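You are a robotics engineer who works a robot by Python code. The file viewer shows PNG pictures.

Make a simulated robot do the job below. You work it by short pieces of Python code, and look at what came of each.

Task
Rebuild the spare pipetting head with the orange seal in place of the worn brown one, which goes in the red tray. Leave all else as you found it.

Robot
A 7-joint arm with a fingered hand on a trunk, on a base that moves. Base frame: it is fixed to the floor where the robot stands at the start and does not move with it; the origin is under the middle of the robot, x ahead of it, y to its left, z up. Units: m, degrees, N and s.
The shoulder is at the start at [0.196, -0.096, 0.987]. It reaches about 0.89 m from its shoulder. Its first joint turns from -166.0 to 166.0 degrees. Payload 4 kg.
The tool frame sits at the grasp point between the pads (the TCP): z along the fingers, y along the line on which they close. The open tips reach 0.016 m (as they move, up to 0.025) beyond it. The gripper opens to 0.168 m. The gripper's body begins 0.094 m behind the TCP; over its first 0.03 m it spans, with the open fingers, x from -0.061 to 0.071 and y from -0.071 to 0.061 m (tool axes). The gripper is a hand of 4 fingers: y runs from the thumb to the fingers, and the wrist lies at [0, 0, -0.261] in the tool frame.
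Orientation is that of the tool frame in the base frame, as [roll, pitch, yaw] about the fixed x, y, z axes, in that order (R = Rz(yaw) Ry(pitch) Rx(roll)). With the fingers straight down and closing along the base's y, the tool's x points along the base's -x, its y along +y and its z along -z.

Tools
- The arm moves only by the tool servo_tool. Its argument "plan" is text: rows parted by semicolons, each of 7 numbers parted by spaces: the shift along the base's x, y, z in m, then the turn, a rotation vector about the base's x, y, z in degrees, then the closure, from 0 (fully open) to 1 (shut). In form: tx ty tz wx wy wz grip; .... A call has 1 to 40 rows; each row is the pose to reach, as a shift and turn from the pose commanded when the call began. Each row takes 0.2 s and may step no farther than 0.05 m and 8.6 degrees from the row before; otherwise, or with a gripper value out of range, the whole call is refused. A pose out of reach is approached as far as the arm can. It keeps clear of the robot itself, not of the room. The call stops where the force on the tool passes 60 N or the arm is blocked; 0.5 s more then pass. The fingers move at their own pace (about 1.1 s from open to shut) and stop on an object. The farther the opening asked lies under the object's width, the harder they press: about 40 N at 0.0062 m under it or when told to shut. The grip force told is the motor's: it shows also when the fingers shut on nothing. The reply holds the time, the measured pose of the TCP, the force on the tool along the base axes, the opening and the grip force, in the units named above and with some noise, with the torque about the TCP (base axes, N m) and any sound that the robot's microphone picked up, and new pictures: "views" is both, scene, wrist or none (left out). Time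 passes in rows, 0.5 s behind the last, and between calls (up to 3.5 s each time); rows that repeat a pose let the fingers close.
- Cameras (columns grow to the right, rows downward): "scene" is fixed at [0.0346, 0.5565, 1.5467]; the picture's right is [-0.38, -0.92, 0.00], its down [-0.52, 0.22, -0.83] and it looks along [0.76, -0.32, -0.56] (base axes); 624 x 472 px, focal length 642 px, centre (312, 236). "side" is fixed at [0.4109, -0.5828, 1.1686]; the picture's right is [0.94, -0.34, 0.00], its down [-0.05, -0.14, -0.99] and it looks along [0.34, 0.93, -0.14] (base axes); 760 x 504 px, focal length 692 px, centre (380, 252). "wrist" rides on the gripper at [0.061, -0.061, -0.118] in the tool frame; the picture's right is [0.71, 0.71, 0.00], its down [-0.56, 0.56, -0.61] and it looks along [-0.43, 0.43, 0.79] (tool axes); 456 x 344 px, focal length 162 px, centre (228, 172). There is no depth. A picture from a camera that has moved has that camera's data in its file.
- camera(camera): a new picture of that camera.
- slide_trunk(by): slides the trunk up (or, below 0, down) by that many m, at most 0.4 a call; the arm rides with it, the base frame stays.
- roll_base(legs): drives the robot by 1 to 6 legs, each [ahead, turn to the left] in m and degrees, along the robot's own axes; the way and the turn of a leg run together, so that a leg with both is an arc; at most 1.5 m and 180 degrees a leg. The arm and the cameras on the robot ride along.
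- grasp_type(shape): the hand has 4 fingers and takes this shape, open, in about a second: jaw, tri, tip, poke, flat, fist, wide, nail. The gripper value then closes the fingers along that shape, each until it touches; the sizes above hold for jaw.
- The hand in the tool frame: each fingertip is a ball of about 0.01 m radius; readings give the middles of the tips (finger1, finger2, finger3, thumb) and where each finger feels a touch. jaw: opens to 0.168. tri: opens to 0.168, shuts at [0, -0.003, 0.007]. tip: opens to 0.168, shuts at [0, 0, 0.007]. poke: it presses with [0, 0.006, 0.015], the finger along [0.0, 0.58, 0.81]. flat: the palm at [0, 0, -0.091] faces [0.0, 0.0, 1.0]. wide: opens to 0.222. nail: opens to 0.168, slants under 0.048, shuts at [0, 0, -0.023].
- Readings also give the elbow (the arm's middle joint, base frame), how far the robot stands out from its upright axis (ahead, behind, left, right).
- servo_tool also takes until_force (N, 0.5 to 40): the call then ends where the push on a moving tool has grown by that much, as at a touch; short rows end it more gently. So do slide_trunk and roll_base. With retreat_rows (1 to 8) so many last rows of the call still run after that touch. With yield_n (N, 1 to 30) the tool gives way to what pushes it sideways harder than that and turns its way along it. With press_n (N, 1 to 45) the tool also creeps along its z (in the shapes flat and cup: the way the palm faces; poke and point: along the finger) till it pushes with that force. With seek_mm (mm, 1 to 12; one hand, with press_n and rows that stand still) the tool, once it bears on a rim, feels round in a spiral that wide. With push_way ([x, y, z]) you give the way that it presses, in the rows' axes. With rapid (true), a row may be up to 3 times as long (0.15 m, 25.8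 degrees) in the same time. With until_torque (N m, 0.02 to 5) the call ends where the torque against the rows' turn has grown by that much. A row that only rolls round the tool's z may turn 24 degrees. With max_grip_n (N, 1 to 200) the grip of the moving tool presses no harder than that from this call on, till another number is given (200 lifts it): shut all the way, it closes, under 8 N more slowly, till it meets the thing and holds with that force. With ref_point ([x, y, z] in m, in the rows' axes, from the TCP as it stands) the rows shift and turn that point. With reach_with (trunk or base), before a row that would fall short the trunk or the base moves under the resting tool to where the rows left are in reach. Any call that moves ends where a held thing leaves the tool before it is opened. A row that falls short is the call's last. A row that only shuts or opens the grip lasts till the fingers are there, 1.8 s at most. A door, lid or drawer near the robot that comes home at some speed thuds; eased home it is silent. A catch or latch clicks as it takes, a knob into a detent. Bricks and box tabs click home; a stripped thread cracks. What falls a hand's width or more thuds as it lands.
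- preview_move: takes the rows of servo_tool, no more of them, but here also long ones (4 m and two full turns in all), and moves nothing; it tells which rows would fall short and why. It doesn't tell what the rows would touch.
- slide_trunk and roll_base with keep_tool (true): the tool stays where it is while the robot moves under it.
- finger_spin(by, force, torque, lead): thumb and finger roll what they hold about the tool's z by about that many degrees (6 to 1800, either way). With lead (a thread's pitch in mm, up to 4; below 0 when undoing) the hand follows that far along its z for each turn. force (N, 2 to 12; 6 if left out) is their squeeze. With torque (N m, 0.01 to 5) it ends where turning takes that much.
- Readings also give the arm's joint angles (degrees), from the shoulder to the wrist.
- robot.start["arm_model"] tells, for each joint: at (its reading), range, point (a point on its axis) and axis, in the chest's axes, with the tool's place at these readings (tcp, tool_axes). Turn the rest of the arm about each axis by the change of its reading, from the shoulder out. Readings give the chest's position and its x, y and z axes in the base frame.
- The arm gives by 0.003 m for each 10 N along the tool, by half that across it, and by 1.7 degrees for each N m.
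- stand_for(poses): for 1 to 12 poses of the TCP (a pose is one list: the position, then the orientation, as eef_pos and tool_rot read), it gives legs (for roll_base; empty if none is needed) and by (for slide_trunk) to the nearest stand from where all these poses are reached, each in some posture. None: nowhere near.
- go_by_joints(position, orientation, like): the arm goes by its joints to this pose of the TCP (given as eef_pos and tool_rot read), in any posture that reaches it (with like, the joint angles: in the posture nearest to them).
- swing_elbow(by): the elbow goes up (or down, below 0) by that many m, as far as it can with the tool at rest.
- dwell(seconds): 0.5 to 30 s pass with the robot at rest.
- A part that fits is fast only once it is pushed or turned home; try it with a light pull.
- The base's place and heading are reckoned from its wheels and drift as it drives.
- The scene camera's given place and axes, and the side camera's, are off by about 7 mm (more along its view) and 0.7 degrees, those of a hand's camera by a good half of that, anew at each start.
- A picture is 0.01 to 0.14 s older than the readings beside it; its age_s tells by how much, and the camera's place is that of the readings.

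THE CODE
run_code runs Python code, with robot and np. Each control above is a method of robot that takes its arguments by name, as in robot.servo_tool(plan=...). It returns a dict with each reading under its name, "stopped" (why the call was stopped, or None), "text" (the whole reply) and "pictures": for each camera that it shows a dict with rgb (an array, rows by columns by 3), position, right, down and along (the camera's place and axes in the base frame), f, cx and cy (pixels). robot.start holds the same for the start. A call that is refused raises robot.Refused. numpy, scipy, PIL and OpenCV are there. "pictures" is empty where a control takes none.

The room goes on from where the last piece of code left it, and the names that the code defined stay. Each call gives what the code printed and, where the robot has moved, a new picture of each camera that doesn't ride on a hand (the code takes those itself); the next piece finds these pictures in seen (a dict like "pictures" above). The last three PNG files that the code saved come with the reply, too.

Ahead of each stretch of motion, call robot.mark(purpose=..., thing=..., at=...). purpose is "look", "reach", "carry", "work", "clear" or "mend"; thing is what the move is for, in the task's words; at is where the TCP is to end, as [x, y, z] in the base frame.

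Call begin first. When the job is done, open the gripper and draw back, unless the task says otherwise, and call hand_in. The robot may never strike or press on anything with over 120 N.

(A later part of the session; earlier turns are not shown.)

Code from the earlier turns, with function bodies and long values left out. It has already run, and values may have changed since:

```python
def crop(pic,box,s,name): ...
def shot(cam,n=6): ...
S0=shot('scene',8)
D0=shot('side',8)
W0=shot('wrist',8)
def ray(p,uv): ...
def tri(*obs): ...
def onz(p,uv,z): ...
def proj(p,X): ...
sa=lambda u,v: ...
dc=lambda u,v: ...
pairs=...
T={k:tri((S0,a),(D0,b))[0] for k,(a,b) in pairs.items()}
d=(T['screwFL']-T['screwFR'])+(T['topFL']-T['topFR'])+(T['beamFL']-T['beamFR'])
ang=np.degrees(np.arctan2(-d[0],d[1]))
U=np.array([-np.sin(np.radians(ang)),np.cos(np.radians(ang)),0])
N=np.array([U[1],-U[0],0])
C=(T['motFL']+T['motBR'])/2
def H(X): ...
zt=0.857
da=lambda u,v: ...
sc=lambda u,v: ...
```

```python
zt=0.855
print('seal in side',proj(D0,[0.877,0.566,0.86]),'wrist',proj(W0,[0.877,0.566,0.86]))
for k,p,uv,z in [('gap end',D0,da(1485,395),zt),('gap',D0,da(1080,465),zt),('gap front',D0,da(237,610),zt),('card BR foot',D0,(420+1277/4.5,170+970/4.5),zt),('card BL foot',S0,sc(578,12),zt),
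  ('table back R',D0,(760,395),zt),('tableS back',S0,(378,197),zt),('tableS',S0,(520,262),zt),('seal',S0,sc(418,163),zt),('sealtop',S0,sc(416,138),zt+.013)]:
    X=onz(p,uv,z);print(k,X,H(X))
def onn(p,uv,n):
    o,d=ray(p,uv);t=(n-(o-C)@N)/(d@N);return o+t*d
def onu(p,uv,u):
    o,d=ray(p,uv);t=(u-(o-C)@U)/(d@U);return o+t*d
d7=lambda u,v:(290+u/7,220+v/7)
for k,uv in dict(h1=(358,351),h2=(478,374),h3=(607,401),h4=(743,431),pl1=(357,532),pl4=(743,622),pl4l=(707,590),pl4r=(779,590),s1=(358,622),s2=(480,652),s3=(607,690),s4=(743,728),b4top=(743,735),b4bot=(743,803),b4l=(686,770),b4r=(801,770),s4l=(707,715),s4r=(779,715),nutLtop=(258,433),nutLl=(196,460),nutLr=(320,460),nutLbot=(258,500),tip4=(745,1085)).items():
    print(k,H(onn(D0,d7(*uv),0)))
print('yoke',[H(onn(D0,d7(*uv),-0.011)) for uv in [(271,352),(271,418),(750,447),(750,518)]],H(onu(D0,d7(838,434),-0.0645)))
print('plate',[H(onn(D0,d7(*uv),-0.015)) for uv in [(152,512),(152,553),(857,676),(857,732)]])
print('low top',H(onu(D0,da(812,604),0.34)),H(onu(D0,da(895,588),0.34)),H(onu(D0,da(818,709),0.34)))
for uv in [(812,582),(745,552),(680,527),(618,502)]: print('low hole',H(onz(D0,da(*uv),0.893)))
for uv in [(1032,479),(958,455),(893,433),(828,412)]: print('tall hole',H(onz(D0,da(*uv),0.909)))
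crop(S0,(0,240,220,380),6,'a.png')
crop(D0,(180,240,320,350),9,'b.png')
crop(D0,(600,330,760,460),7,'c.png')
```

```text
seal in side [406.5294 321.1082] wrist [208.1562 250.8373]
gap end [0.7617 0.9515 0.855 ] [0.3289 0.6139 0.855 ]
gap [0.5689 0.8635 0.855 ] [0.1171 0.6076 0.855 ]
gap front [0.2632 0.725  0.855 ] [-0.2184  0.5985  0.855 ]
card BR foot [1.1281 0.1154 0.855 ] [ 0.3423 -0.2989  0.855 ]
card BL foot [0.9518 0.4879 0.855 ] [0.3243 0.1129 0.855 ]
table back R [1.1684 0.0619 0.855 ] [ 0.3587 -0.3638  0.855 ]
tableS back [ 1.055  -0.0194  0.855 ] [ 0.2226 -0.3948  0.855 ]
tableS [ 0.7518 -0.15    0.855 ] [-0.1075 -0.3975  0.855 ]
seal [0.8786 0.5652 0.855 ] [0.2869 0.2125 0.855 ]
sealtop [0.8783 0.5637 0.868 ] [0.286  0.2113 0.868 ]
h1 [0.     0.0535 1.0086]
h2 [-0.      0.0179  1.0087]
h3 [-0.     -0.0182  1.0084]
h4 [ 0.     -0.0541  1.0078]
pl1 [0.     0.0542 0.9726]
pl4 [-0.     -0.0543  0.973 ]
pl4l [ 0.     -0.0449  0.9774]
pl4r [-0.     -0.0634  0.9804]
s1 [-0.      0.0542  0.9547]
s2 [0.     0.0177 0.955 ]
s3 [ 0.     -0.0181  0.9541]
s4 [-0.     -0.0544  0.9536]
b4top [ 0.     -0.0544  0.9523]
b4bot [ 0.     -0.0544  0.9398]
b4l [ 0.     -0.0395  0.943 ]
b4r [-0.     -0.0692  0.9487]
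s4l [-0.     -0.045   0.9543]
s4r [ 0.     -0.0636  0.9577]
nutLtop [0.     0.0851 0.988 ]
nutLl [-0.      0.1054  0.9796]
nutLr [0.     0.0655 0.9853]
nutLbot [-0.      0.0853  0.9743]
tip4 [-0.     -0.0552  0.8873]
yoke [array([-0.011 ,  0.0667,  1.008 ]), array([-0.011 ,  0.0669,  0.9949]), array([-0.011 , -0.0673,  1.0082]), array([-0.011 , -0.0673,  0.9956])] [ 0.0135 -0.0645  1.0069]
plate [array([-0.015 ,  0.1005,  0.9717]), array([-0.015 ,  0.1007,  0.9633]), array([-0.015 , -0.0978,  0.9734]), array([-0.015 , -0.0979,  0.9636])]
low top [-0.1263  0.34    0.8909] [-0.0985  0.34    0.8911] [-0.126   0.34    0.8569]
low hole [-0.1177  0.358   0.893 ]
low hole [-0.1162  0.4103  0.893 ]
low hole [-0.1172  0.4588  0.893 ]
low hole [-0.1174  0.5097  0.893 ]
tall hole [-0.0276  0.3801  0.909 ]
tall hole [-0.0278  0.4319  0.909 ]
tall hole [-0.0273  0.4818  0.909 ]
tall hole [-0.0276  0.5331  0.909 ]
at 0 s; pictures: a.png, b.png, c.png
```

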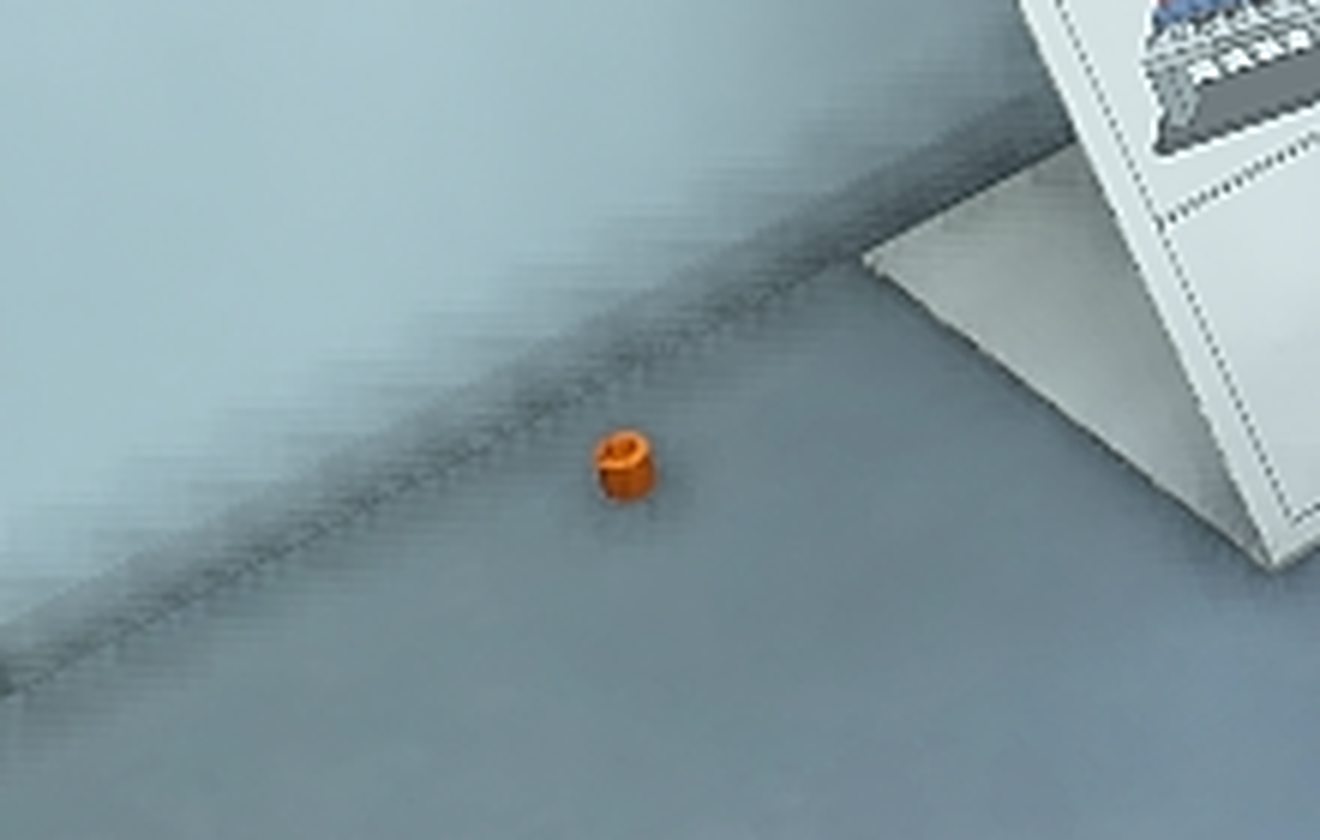

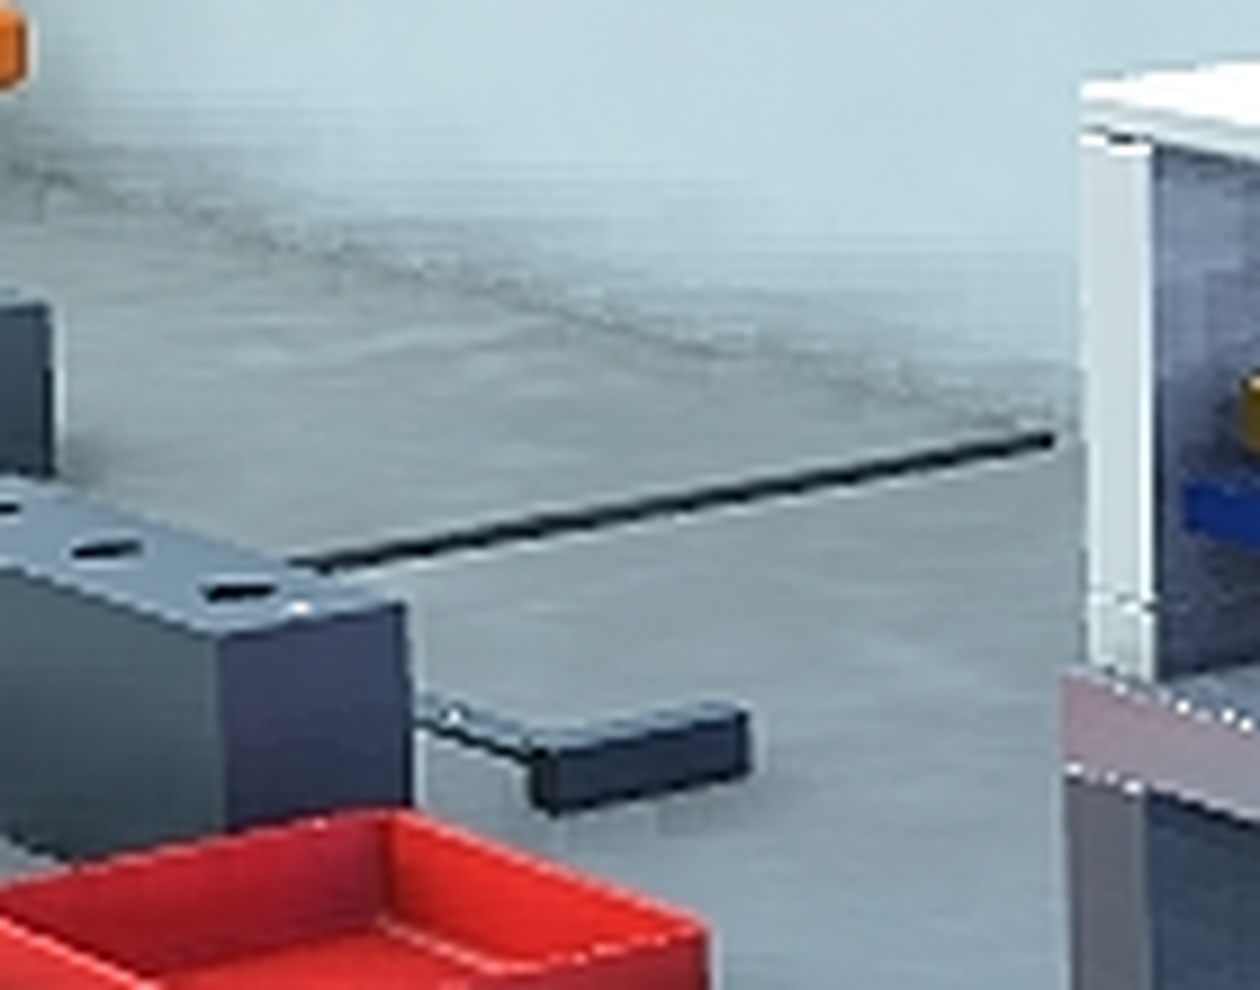

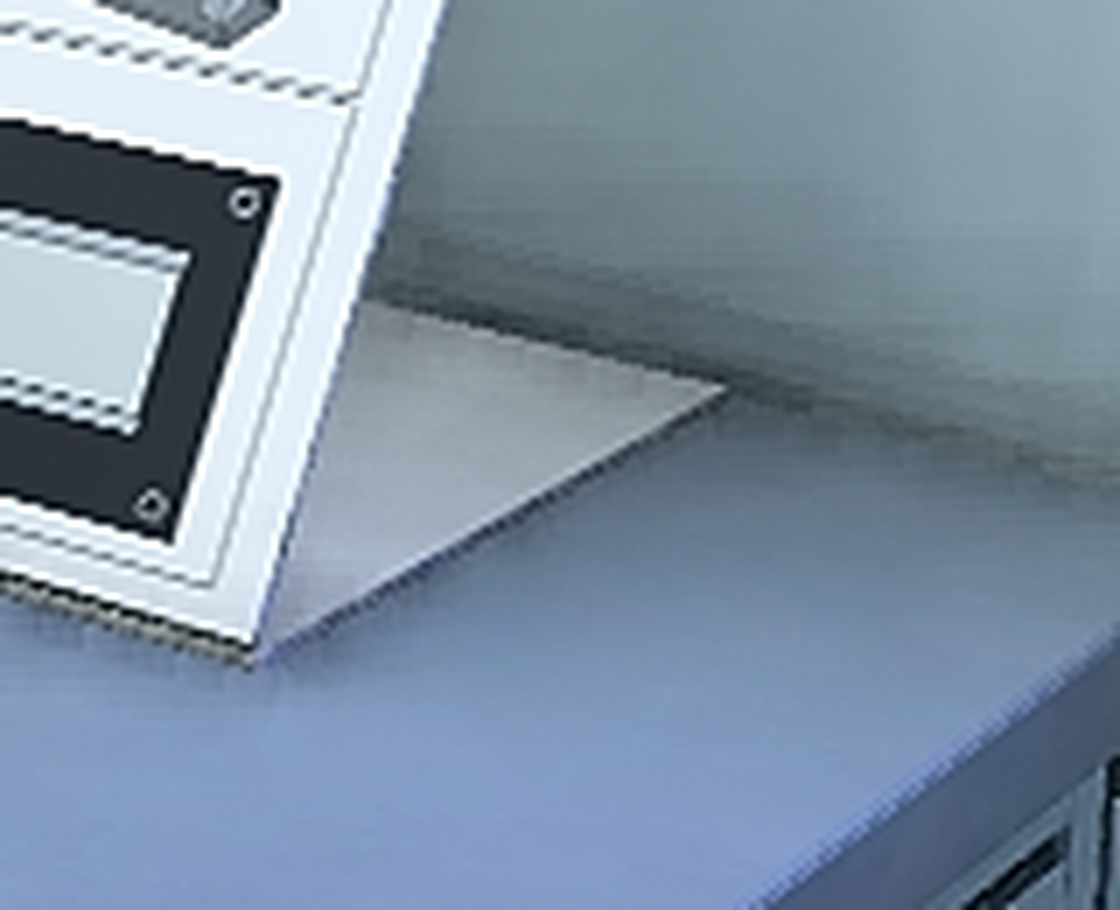

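```python
from scipy.spatial.transform import Rotation as Rot
from scipy.optimize import least_squares
AM=robot.start['arm_model']
def fk(q,full=False):
    R=np.eye(3);t=np.zeros(3);pts=[]
    for i in range(7):
        a=np.array(AM['axis'][i]);a=a/np.linalg.norm(a);p=np.array(AM['point'][i])
        pts.append(R@p+t)
        Ri=Rot.from_rotvec(a*np.radians(q[i]-AM['at'][i])).as_matrix()
        t=R@(p-Ri@p)+t;R=R@Ri
    x=R@np.array(AM['tcp'])+t;Rt=R@np.array(AM['tool_axes']).T
    return (x,Rt,pts) if full else (x,Rt)
lo,hi=np.array(AM['range']).T
def ik(x,R,q0):
    def f(q):
        a,B=fk(q);return np.r_[(a-x)*1000,Rot.from_matrix(B@R.T).as_rotvec()*300,(q-q0)*0.003]
    s=least_squares(f,np.clip(q0,lo+1,hi-1),bounds=(lo,hi));return s.x,np.linalg.norm(s.fun[:6])
def W(n,u,z): return C+N*n+U*u+np.array([0,0,z])
R0=np.diag([-1.,1,-1])
def RT(yaw,tilt=0):  # yaw relative to the bench; tilt leans the wrist toward the robot
    return Rot.from_rotvec(-U*np.radians(tilt)).as_matrix()@Rot.from_euler('z',ang+yaw,degrees=True).as_matrix()@R0
print(RT(0,15)[:,2]@N)
tg={'head':(W(0,0,1.054),RT(0)),'headup':(W(0,0,1.15),RT(0)),'nutR':(W(0,-.085,.99),RT(90)),'hold4':(W(-.117,.51,.91),RT(45)),'hold1':(W(-.117,.358,.91),RT(45)),'rail':(W(.055,.44,.88),RT(45)),'seal':(W(.286,.212,.87),RT(45,15)),'front':(W(-.15,0,.98),RT(0))}
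for (bn,bu,bh) in [(-.52,.12,0),(-.52,.05,20),(-.50,.1,20)]:
    b=W(bn,bu,1.0658);Rb=Rot.from_euler('z',ang+bh,degrees=True).as_matrix();print('stand',bn,bu,bh,b)
    for k,(x,R) in tg.items():
        q,e=ik(Rb.T@(x-b),Rb.T@R,np.array(AM['at']));pts=fk(q,True)[2]
        print('  ',k,q.round(0),round(e,1),'shoulder',H(Rb@pts[2]+b).round(2),'elbow',H(Rb@pts[3]+b).round(2))
poses=[list(x)+list(Rot.from_matrix(R).as_euler('xyz',degrees=True)) for x,R in tg.values()]
print(robot.stand_for(poses=[[float(v) for v in p] for p in poses])['text'])
print('base corner',onz(W0,(252,52),0.25),onz(W0,(252,52),0.35))
crop(D0,(200,300,280,345),16,'a.png')
```

```text
0.25881904510252074
stand -0.52 0.12 0 [0.1708 0.167  1.0658]
   head [ 62. -65.  13.  84.   0.  83. -86.] 0.0 shoulder [-0.38 -0.03  1.07] elbow [-0.29 -0.02  1.31]
   headup [ 55. -58.  13.  65.  -0. 103. -87.] 0.0 shoulder [-0.37 -0.02  1.07] elbow [-0.27 -0.01  1.31]
   nutR [  84.  -69.   48.   42.  -84.   90. -111.] 0.0 shoulder [-0.44 -0.05  1.07] elbow [-0.23 -0.1   1.21]
   hold4 [ 13. -80.  37.  76.   0.  66. -68.] 0.0 shoulder [-0.3   0.08  1.07] elbow [-0.23  0.26  1.25]
   hold1 [ 34. -92.  21. 102.   0.  57. -77.] 0.0 shoulder [-0.32  0.03  1.07] elbow [-0.25  0.14  1.3 ]
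   rail [ 14. -59.  50.  61.   0.  70. -90.] 0.0 shoulder [-0.3   0.08  1.07] elbow [-0.14  0.24  1.21]
   seal [  14.  -29.   62.   43.    8.   61. -127.] 0.0 shoulder [-0.3   0.08  1.07] elbow [-0.06  0.15  1.16]
   front [ 147. -134.   51.   39.  -84.   90.  -19.] 0.0 shoulder [-0.6   0.03  1.07] elbow [-0.38 -0.02  1.2 ]
stand -0.52 0.05 20 [0.198  0.1025 1.0658]
   head [ 73. -62.  10.  88.   0.  82. -80.] 0.0 shoulder [-0.36 -0.06  1.07] elbow [-0.28 -0.05  1.32]
   headup [ 67. -56.  10.  68.  -0. 102. -82.] 0.0 shoulder [-0.35 -0.05  1.07] elbow [-0.27 -0.04  1.32]
   nutR [ 103.  -75.   48.   42.  -84.   90. -104.] 0.0 shoulder [-0.44 -0.09  1.07] elbow [-0.23 -0.13  1.21]
   hold4 [ 21. -69.  41.  71.   0.  69. -67.] 0.0 shoulder [-0.3   0.07  1.07] elbow [-0.22  0.25  1.24]
   hold1 [ 42. -84.  24.  98.   0.  58. -74.] 0.0 shoulder [-0.31  0.01  1.07] elbow [-0.24  0.13  1.29]
   rail [ 22. -49.  53.  55.   0.  72. -88.] 0.0 shoulder [-0.3   0.07  1.07] elbow [-0.14  0.23  1.19]
   seal [  23.  -21.   64.   38.   10.   63. -127.] 0.0 shoulder [-0.3   0.06  1.07] elbow [-0.06  0.14  1.15]
   front [ 81. -79. -14. 129.   0.  65. -72.] 0.0 shoulder [-0.38 -0.07  1.07] elbow [-0.41 -0.08  1.33]
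stand -0.5 0.1 20 [0.197  0.1563 1.0658]
   head [ 79. -62.   7.  91.   0.  82. -87.] 0.0 shoulder [-0.36 -0.02  1.07] elbow [-0.29 -0.02  1.32]
   headup [ 74. -56.   8.  71.  -0. 101. -88.] 0.0 shoulder [-0.35 -0.01  1.07] elbow [-0.27 -0.01  1.32]
   nutR [ 110.  -75.   48.   42.  -84.   90. -111.] 0.0 shoulder [-0.44 -0.05  1.07] elbow [-0.23 -0.1   1.21]
   hold4 [ 29. -78.  33.  83.   0.  64. -66.] 0.0 shoulder [-0.28  0.09  1.07] elbow [-0.22  0.26  1.27]
   hold1 [ 48. -88.  16. 109.   0.  55. -75.] 0.0 shoulder [-0.3   0.04  1.07] elbow [-0.24  0.14  1.31]
   rail [ 33. -60.  46.  67.   0.  67. -88.] 0.0 shoulder [-0.28  0.08  1.07] elbow [-0.14  0.24  1.22]
   seal [  37.  -34.   57.   51.    8.   57. -125.] 0.0 shoulder [-0.29  0.07  1.07] elbow [-0.06  0.14  1.18]
   front [ 89. -77. -17. 131.   0.  65. -82.] 0.0 shoulder [-0.38 -0.03  1.07] elbow [-0.42 -0.04  1.33]
legs: [[0.0, 45.0], [0.3182, 0.0], [0.0, -15.0]]
by: 0.0
base corner [0.2249 0.2044 0.25  ] [0.2315 0.1943 0.35  ]
at 0 s; pictures: scene, side, a.png
```

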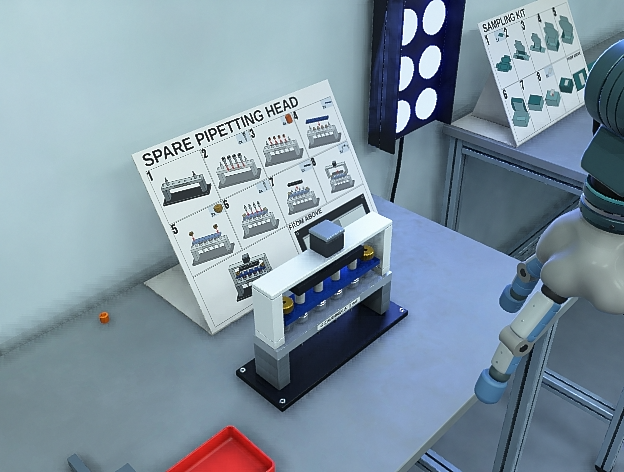

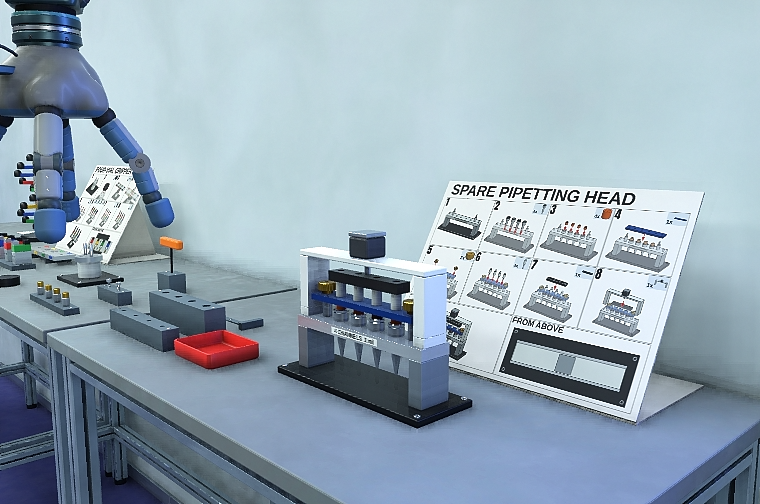

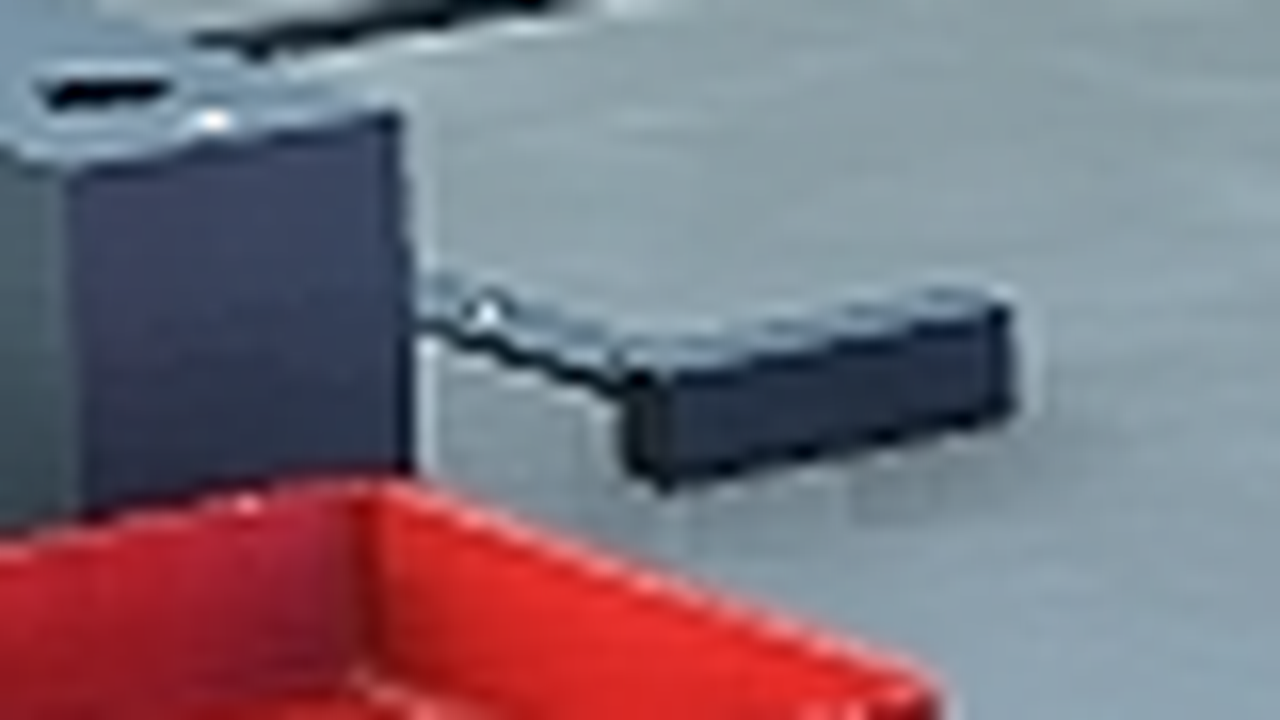

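```python
robot.mark(purpose='reach',thing='spare pipetting head',at=[0.34,0.50,1.104])
r=robot.roll_base(legs=[[0,40],[0.235,0]])
print(r['text'])
W1=shot('wrist',6);S1=shot('scene',6);D1=shot('side',6)
print(S1['position'],D1['position'])
crop(W1,(0,0,456,344),3,'a.png')
```

```text
clock: 3.8
eef_pos: [0.3328, 0.506, 1.1049]
tool_rot: [179.9, 0.0, -139.4]
contact_force: [0.3, -0.2, 0.6]
ft_torque: [-0.01, -0.04, -0.01]
opening: 0.1681
grasp_force: 0.1
shape: jaw
fingertips: [[0.0928, 0.0005, 0.0069], [0.0, 0.0932, 0.007], [-0.0931, -0.0003, 0.0066], [-0.0003, -0.0923, 0.0068]]
joint angles: [35.4, -87.5, -1.9, 91.9, -32.8, 90.0, -5.1]
elbow: [0.3838, 0.2352, 1.3324]
trunk travel left (down, up): [-0.551, 0.039]
robot x, y, heading: [0.1756, 0.1497, 40.5]
stands out: [0.454, 0.263, 0.272, 0.267]
chest position: [0.1763, 0.1527, 1.0658]
chest axes: [[0.7597, 0.6503, -0.0004], [-0.6503, 0.7597, 0.0], [0.0003, 0.0003, 1.0]]
[0.0346 0.5565 1.5467] [ 0.4109 -0.5827  1.1686]
at 4 s; pictures: scene, side, a.png
```

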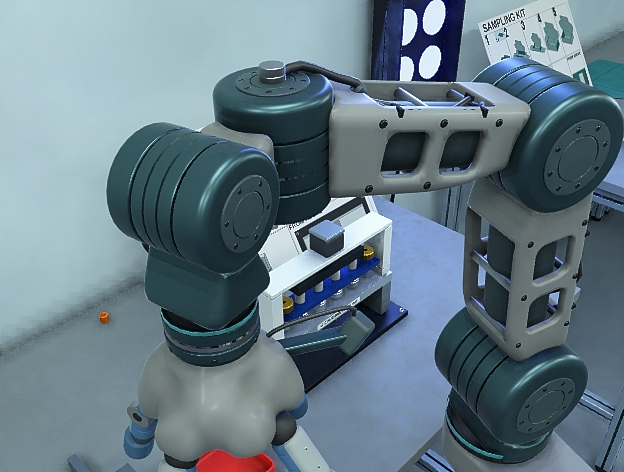

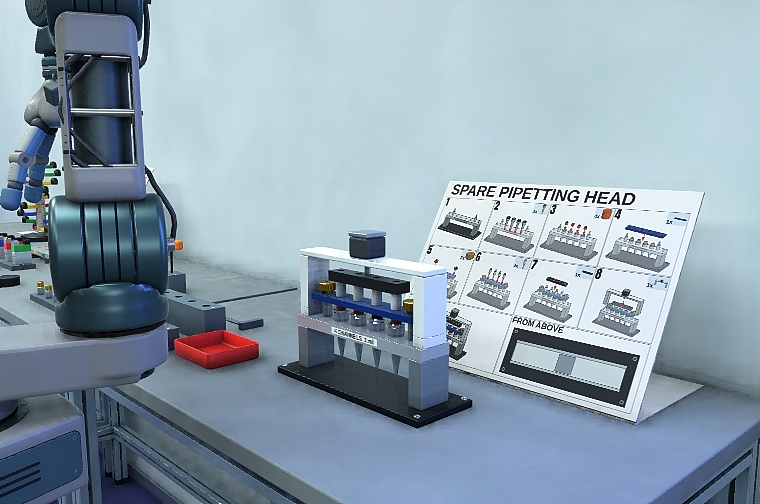

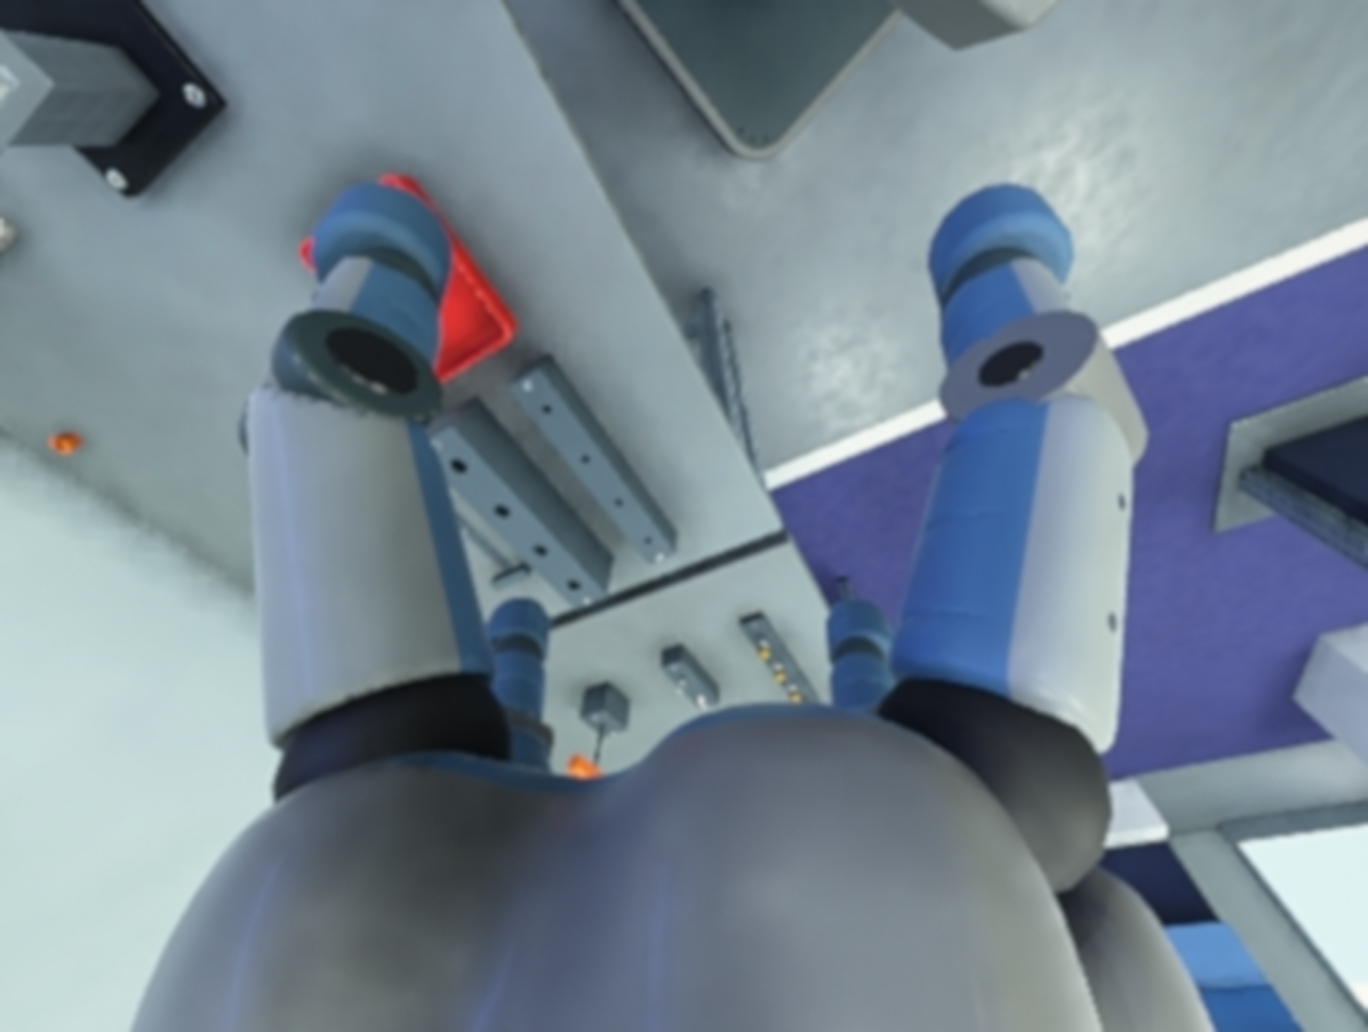

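```python
w3=lambda u,v:(u/3,v/3)
for k,uv,z in [('screwFL',(194,96),.8655),('screwBL',(117,180),.8655),('seal',(65,442),.861),('l1',(547,409),.891),('l2',(585,459),.891),('l3',(619,502),.891),('l4',(648,541),.891),('t1',(459,466),.909),('t4',(573,585),.909),('rail2 back',(494,582),.867),('rail2 front',(527,568),.867)]:
    print(k,H(onz(W1,w3(*uv),z)))
def Rof(r): return Rot.from_euler('xyz',r['tool_rot'],degrees=True).as_matrix()
class St: pass
st=St(); st.p=np.array(r['eef_pos']); st.R=Rof(r); st.g=0.; st.last=r
def G(w): return float(np.clip(1-w/0.168,0,1))
def show(r):
    p=np.array(r['eef_pos']);f=np.array(r['contact_force']);t=np.array(r['ft_torque']);R=Rof(r)
    print('t',r['clock'],'H',H(p),'cmd',H(st.p),'rot err',np.degrees(Rot.from_matrix(R@st.R.T).as_rotvec()).round(1),'F',np.round([f@N,f@U,f[2]],1),'T',np.round([t@N,t@U,t[2]],2),'open',r['opening'],'gf',r['grasp_force'],'stop',r['stopped'])
    print('   tips',r['fingertips'],'q',r['joint angles'],'chest z',r['chest position'][2])
    for l in r['text'].split('\n'):
        if l.split(':')[0] not in('clock','eef_pos','tool_rot','contact_force','ft_torque','opening','grasp_force','shape','fingertips','joint angles','elbow','trunk travel left (down, up)','robot x, y, heading','stands out','chest position','chest axes'): print('   >',l)
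def mkrows(way,v=0.04,w=7.5,blend=0.02):
    # way: list of (p,R,g[,v]); returns rows along a corner-rounded path with eased ends
    P_=[st.p];R_=[st.R];g_=[st.g];cost=[0];
    for e in way:
        p=P_[-1] if e[0] is None else np.array(e[0]);R=R_[-1] if e[1] is None else e[1];g=g_[-1] if e[2] is None else e[2]
        vv=e[3] if len(e)>3 else v
        c=max(np.linalg.norm(p-P_[-1])/vv,np.degrees(Rot.from_matrix(R@R_[-1].T).magnitude())/w,abs(g-g_[-1])/0.18,0.3)
        P_.append(p);R_.append(R);g_.append(g);cost.append(cost[-1]+c)
    tot=cost[-1];n=int(np.ceil(tot+ (1 if tot>1.5 else 0)))
    wts=np.ones(n)
    if n>2: wts[0]=.55;wts[-1]=.45
    s=np.cumsum(wts)/wts.sum()*tot
    rows=[]
    for x in s:
        i=min(max(np.searchsorted(cost,x-1e-9),1),len(cost)-1);a=(x-cost[i-1])/(cost[i]-cost[i-1])
        p=P_[i-1]+a*(P_[i]-P_[i-1]);R=Rot.from_rotvec(a*Rot.from_matrix(R_[i]@R_[i-1].T).as_rotvec()).as_matrix()@R_[i-1]
        rows.append((p,R,g_[i-1]+a*(g_[i]-g_[i-1])))
    return rows
def plan(rows):
    return '; '.join(' '.join('%.5f'%x for x in np.r_[p-st.p,np.degrees(Rot.from_matrix(R@st.R.T).as_rotvec()),np.clip(g,0,1)]) for p,R,g in rows)
def run(rows,quiet=False,**kw):
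    r=robot.servo_tool(plan=plan(rows),**kw)
    st.p,st.R,st.g=rows[-1];st.last=r
    if r['stopped'] or 'press_n' in kw or 'yield_n' in kw: st.p=np.array(r['eef_pos'])
    if not quiet: show(r)
    return r
def go(*way,v=0.04,w=7.5,**kw): return run(mkrows(way,v,w),**kw)
rows=mkrows([(W(0,0,1.105),RT(0),G(0.058))])
print(robot.preview_move(plan=plan(rows))['text'])
robot.mark(purpose='reach',thing='bridge of the pipetting head',at=W(0,0,1.105).tolist())
r=run(rows)
W2=shot('wrist',6);S2=shot('scene',6);D2=shot('side',6)
crop(W2,(0,0,456,344),3,'a.png');crop(S2,(250,110,410,290),6,'b.png');crop(D2,(290,120,450,280),7,'c.png')
```

```text
screwFL [-0.0423  0.1546  0.8655]
screwBL [0.038  0.1565 0.8655]
seal [0.2802 0.2367 0.861 ]
l1 [-0.1141  0.39    0.891 ]
l2 [-0.1146  0.4385  0.891 ]
l3 [-0.1162  0.4868  0.891 ]
l4 [-0.1162  0.5359  0.891 ]
t1 [-0.0351  0.3922  0.909 ]
t4 [-0.037   0.5376  0.909 ]
rail2 back [0.0653 0.5288 0.867 ]
rail2 front [0.0221 0.5284 0.867 ]
every row is in reach
fingertips at the last pose, as now bent (base frame): [[0.611, 0.222, 1.098], [0.66, 0.344, 1.098], [0.782, 0.294, 1.098], [0.732, 0.173, 1.098]]
t 7.3 H [-0.0015 -0.0009  1.104 ] cmd [0.    0.    1.105] rot err [-0.  -0.2 -0.1] F [0.  0.5 0.7] T [0.   0.   0.02] open 0.0565 gf 0.1 stop None
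   tips [[0.0382, 0.0006, 0.0072], [-0.0004, 0.0374, 0.0075], [-0.0378, -0.0007, 0.0075], [0.0003, -0.0386, 0.007]] q [47.1, -14.9, 1.4, 88.3, -31.8, 90.2, -72.6] chest z 1.0654
   > joints allow a turn about the tool's z of: [320.0, -110.0]
at 7 s; pictures: scene, side, a.png, b.png, c.png
```

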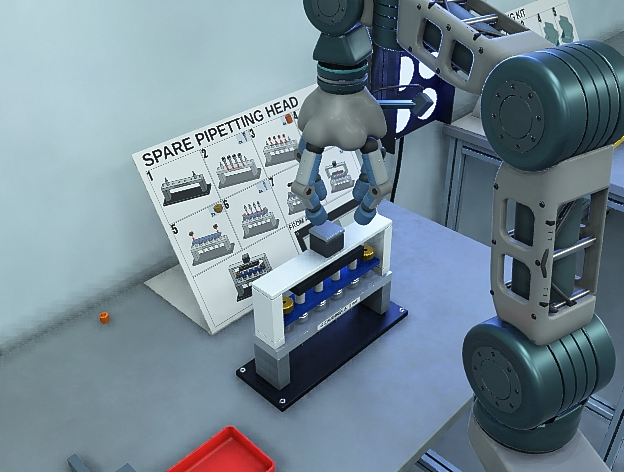

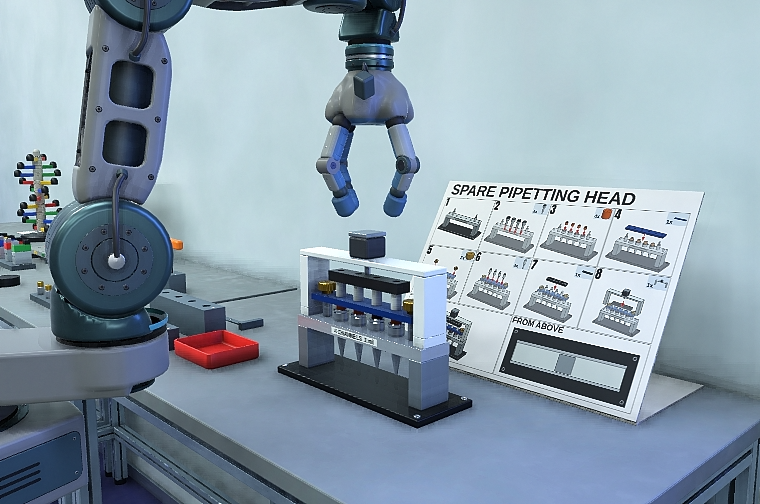

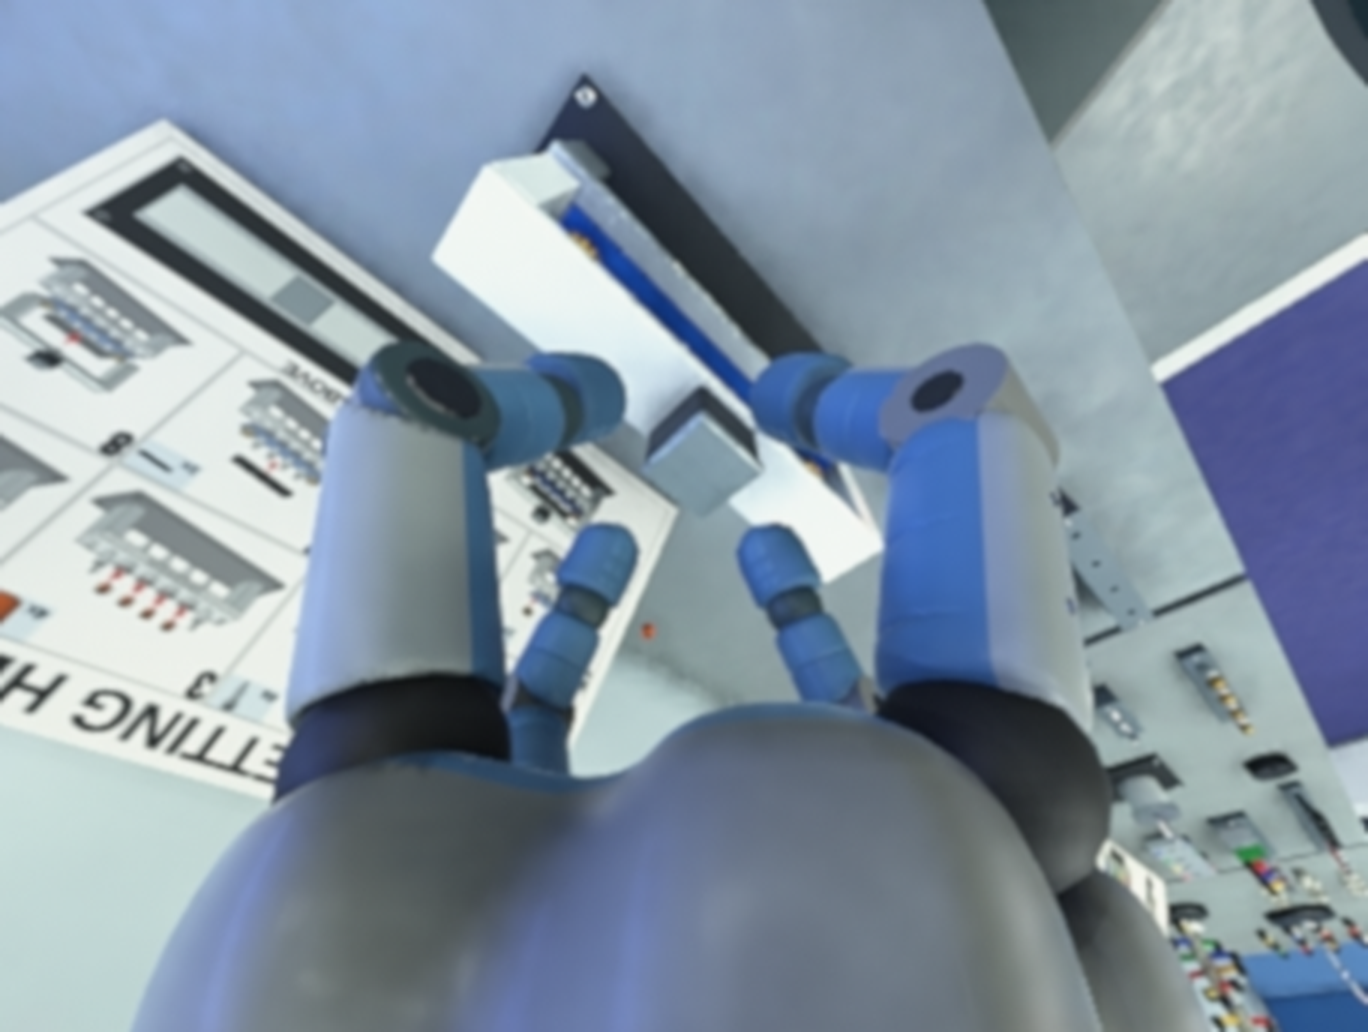

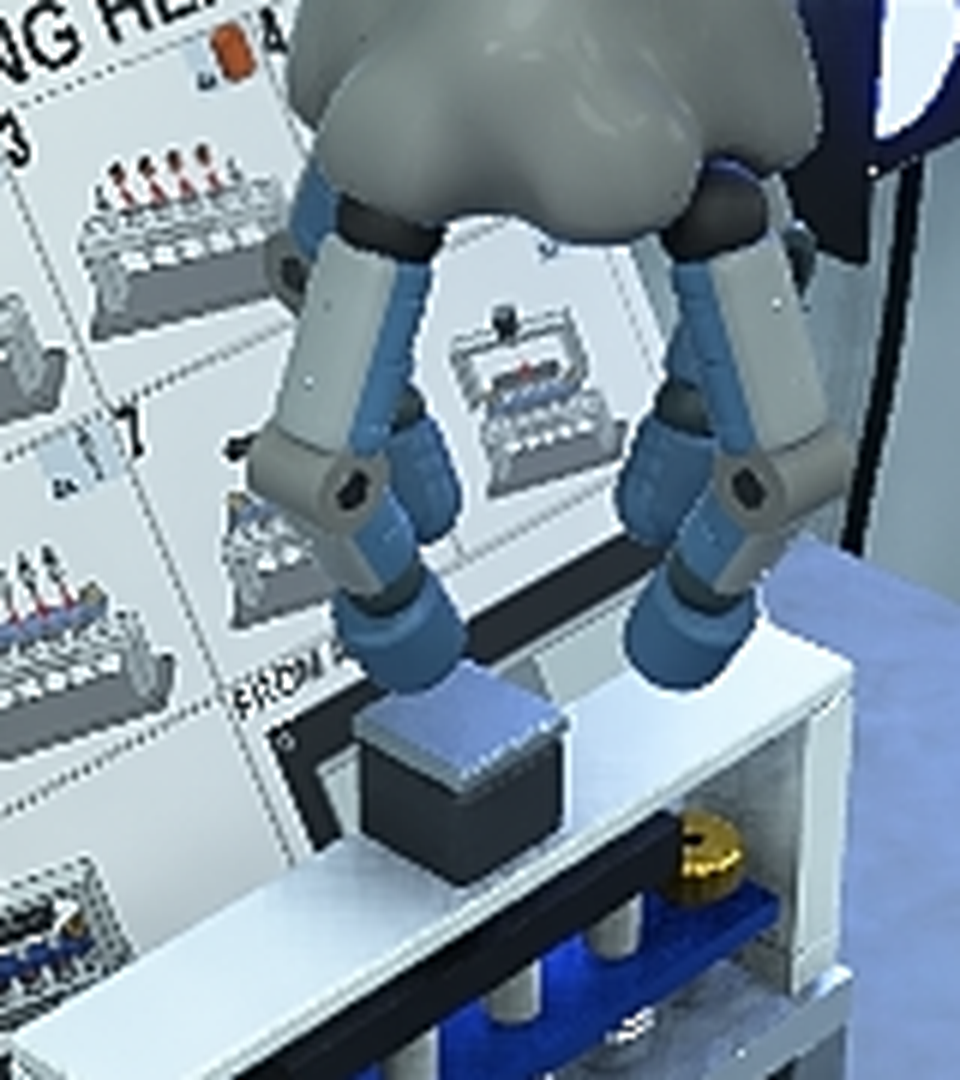

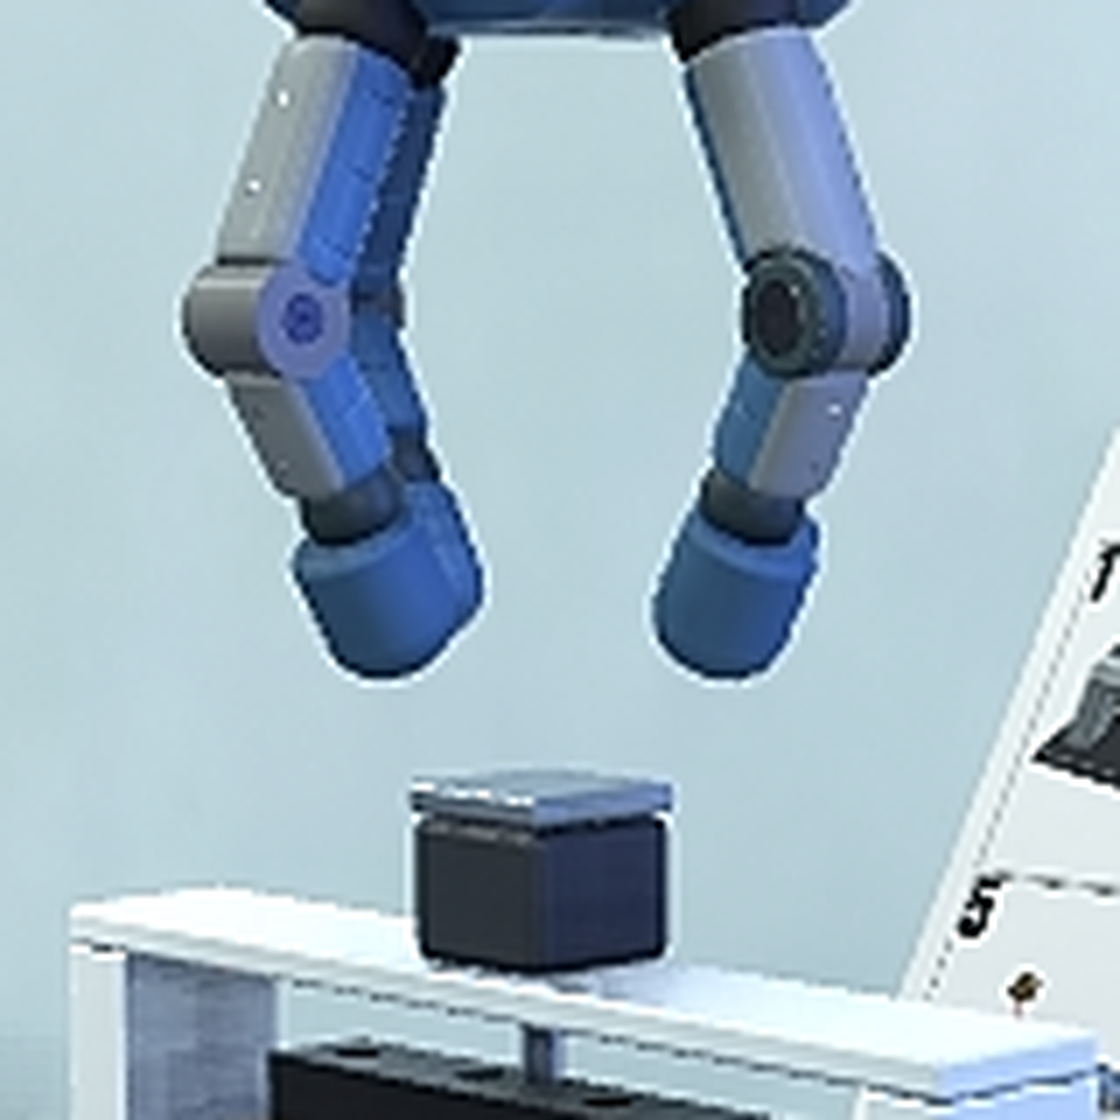

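```python
def shot(cam,n=8):
    rs=[robot.camera(camera=cam) for _ in range(n)];ps=[x['pictures'][cam] for x in rs]
    p=dict(ps[-1]); p['rgb']=np.mean([q['rgb'].astype(float) for q in ps],0).round().astype('uint8')
    for k in('position','right','down','along'): p[k]=np.mean([q[k] for q in ps],0)
    p['cam']=cam
    if 'eef_pos' in rs[0]:
        p['eef']=np.mean([x['eef_pos'] for x in rs],0);p['eefsd']=np.std([x['eef_pos'] for x in rs],0)
        p['R']=Rot.from_matrix([Rof(x) for x in rs]).mean().as_matrix();p['tips']=np.mean([x['fingertips'] for x in rs],0)
        p['F']=np.mean([x['contact_force'] for x in rs],0);p['Fsd']=np.std([x['contact_force'] for x in rs],0)
    return p
x=robot.camera(camera='wrist');print(x['text'])
W2=shot('wrist',10);print({k:v for k,v in W2.items() if k!='rgb'})
crop(W2,(130,10,310,200),7,'a.png');crop(W1,(0,0,240,220),6,'b.png')
```

```text
taken
{'position': array([0.6633, 0.1784, 1.223 ]), 'right': array([-0.9257,  0.3781, -0.0041]), 'down': array([0.2961, 0.7315, 0.6142]), 'along': array([ 0.2352,  0.5674, -0.7891]), 'f': 162.0, 'cx': 228.0, 'cy': 172.0, 'age_s': 0.084, 'cam': 'wrist'}
at 7 s; pictures: a.png, b.png
```

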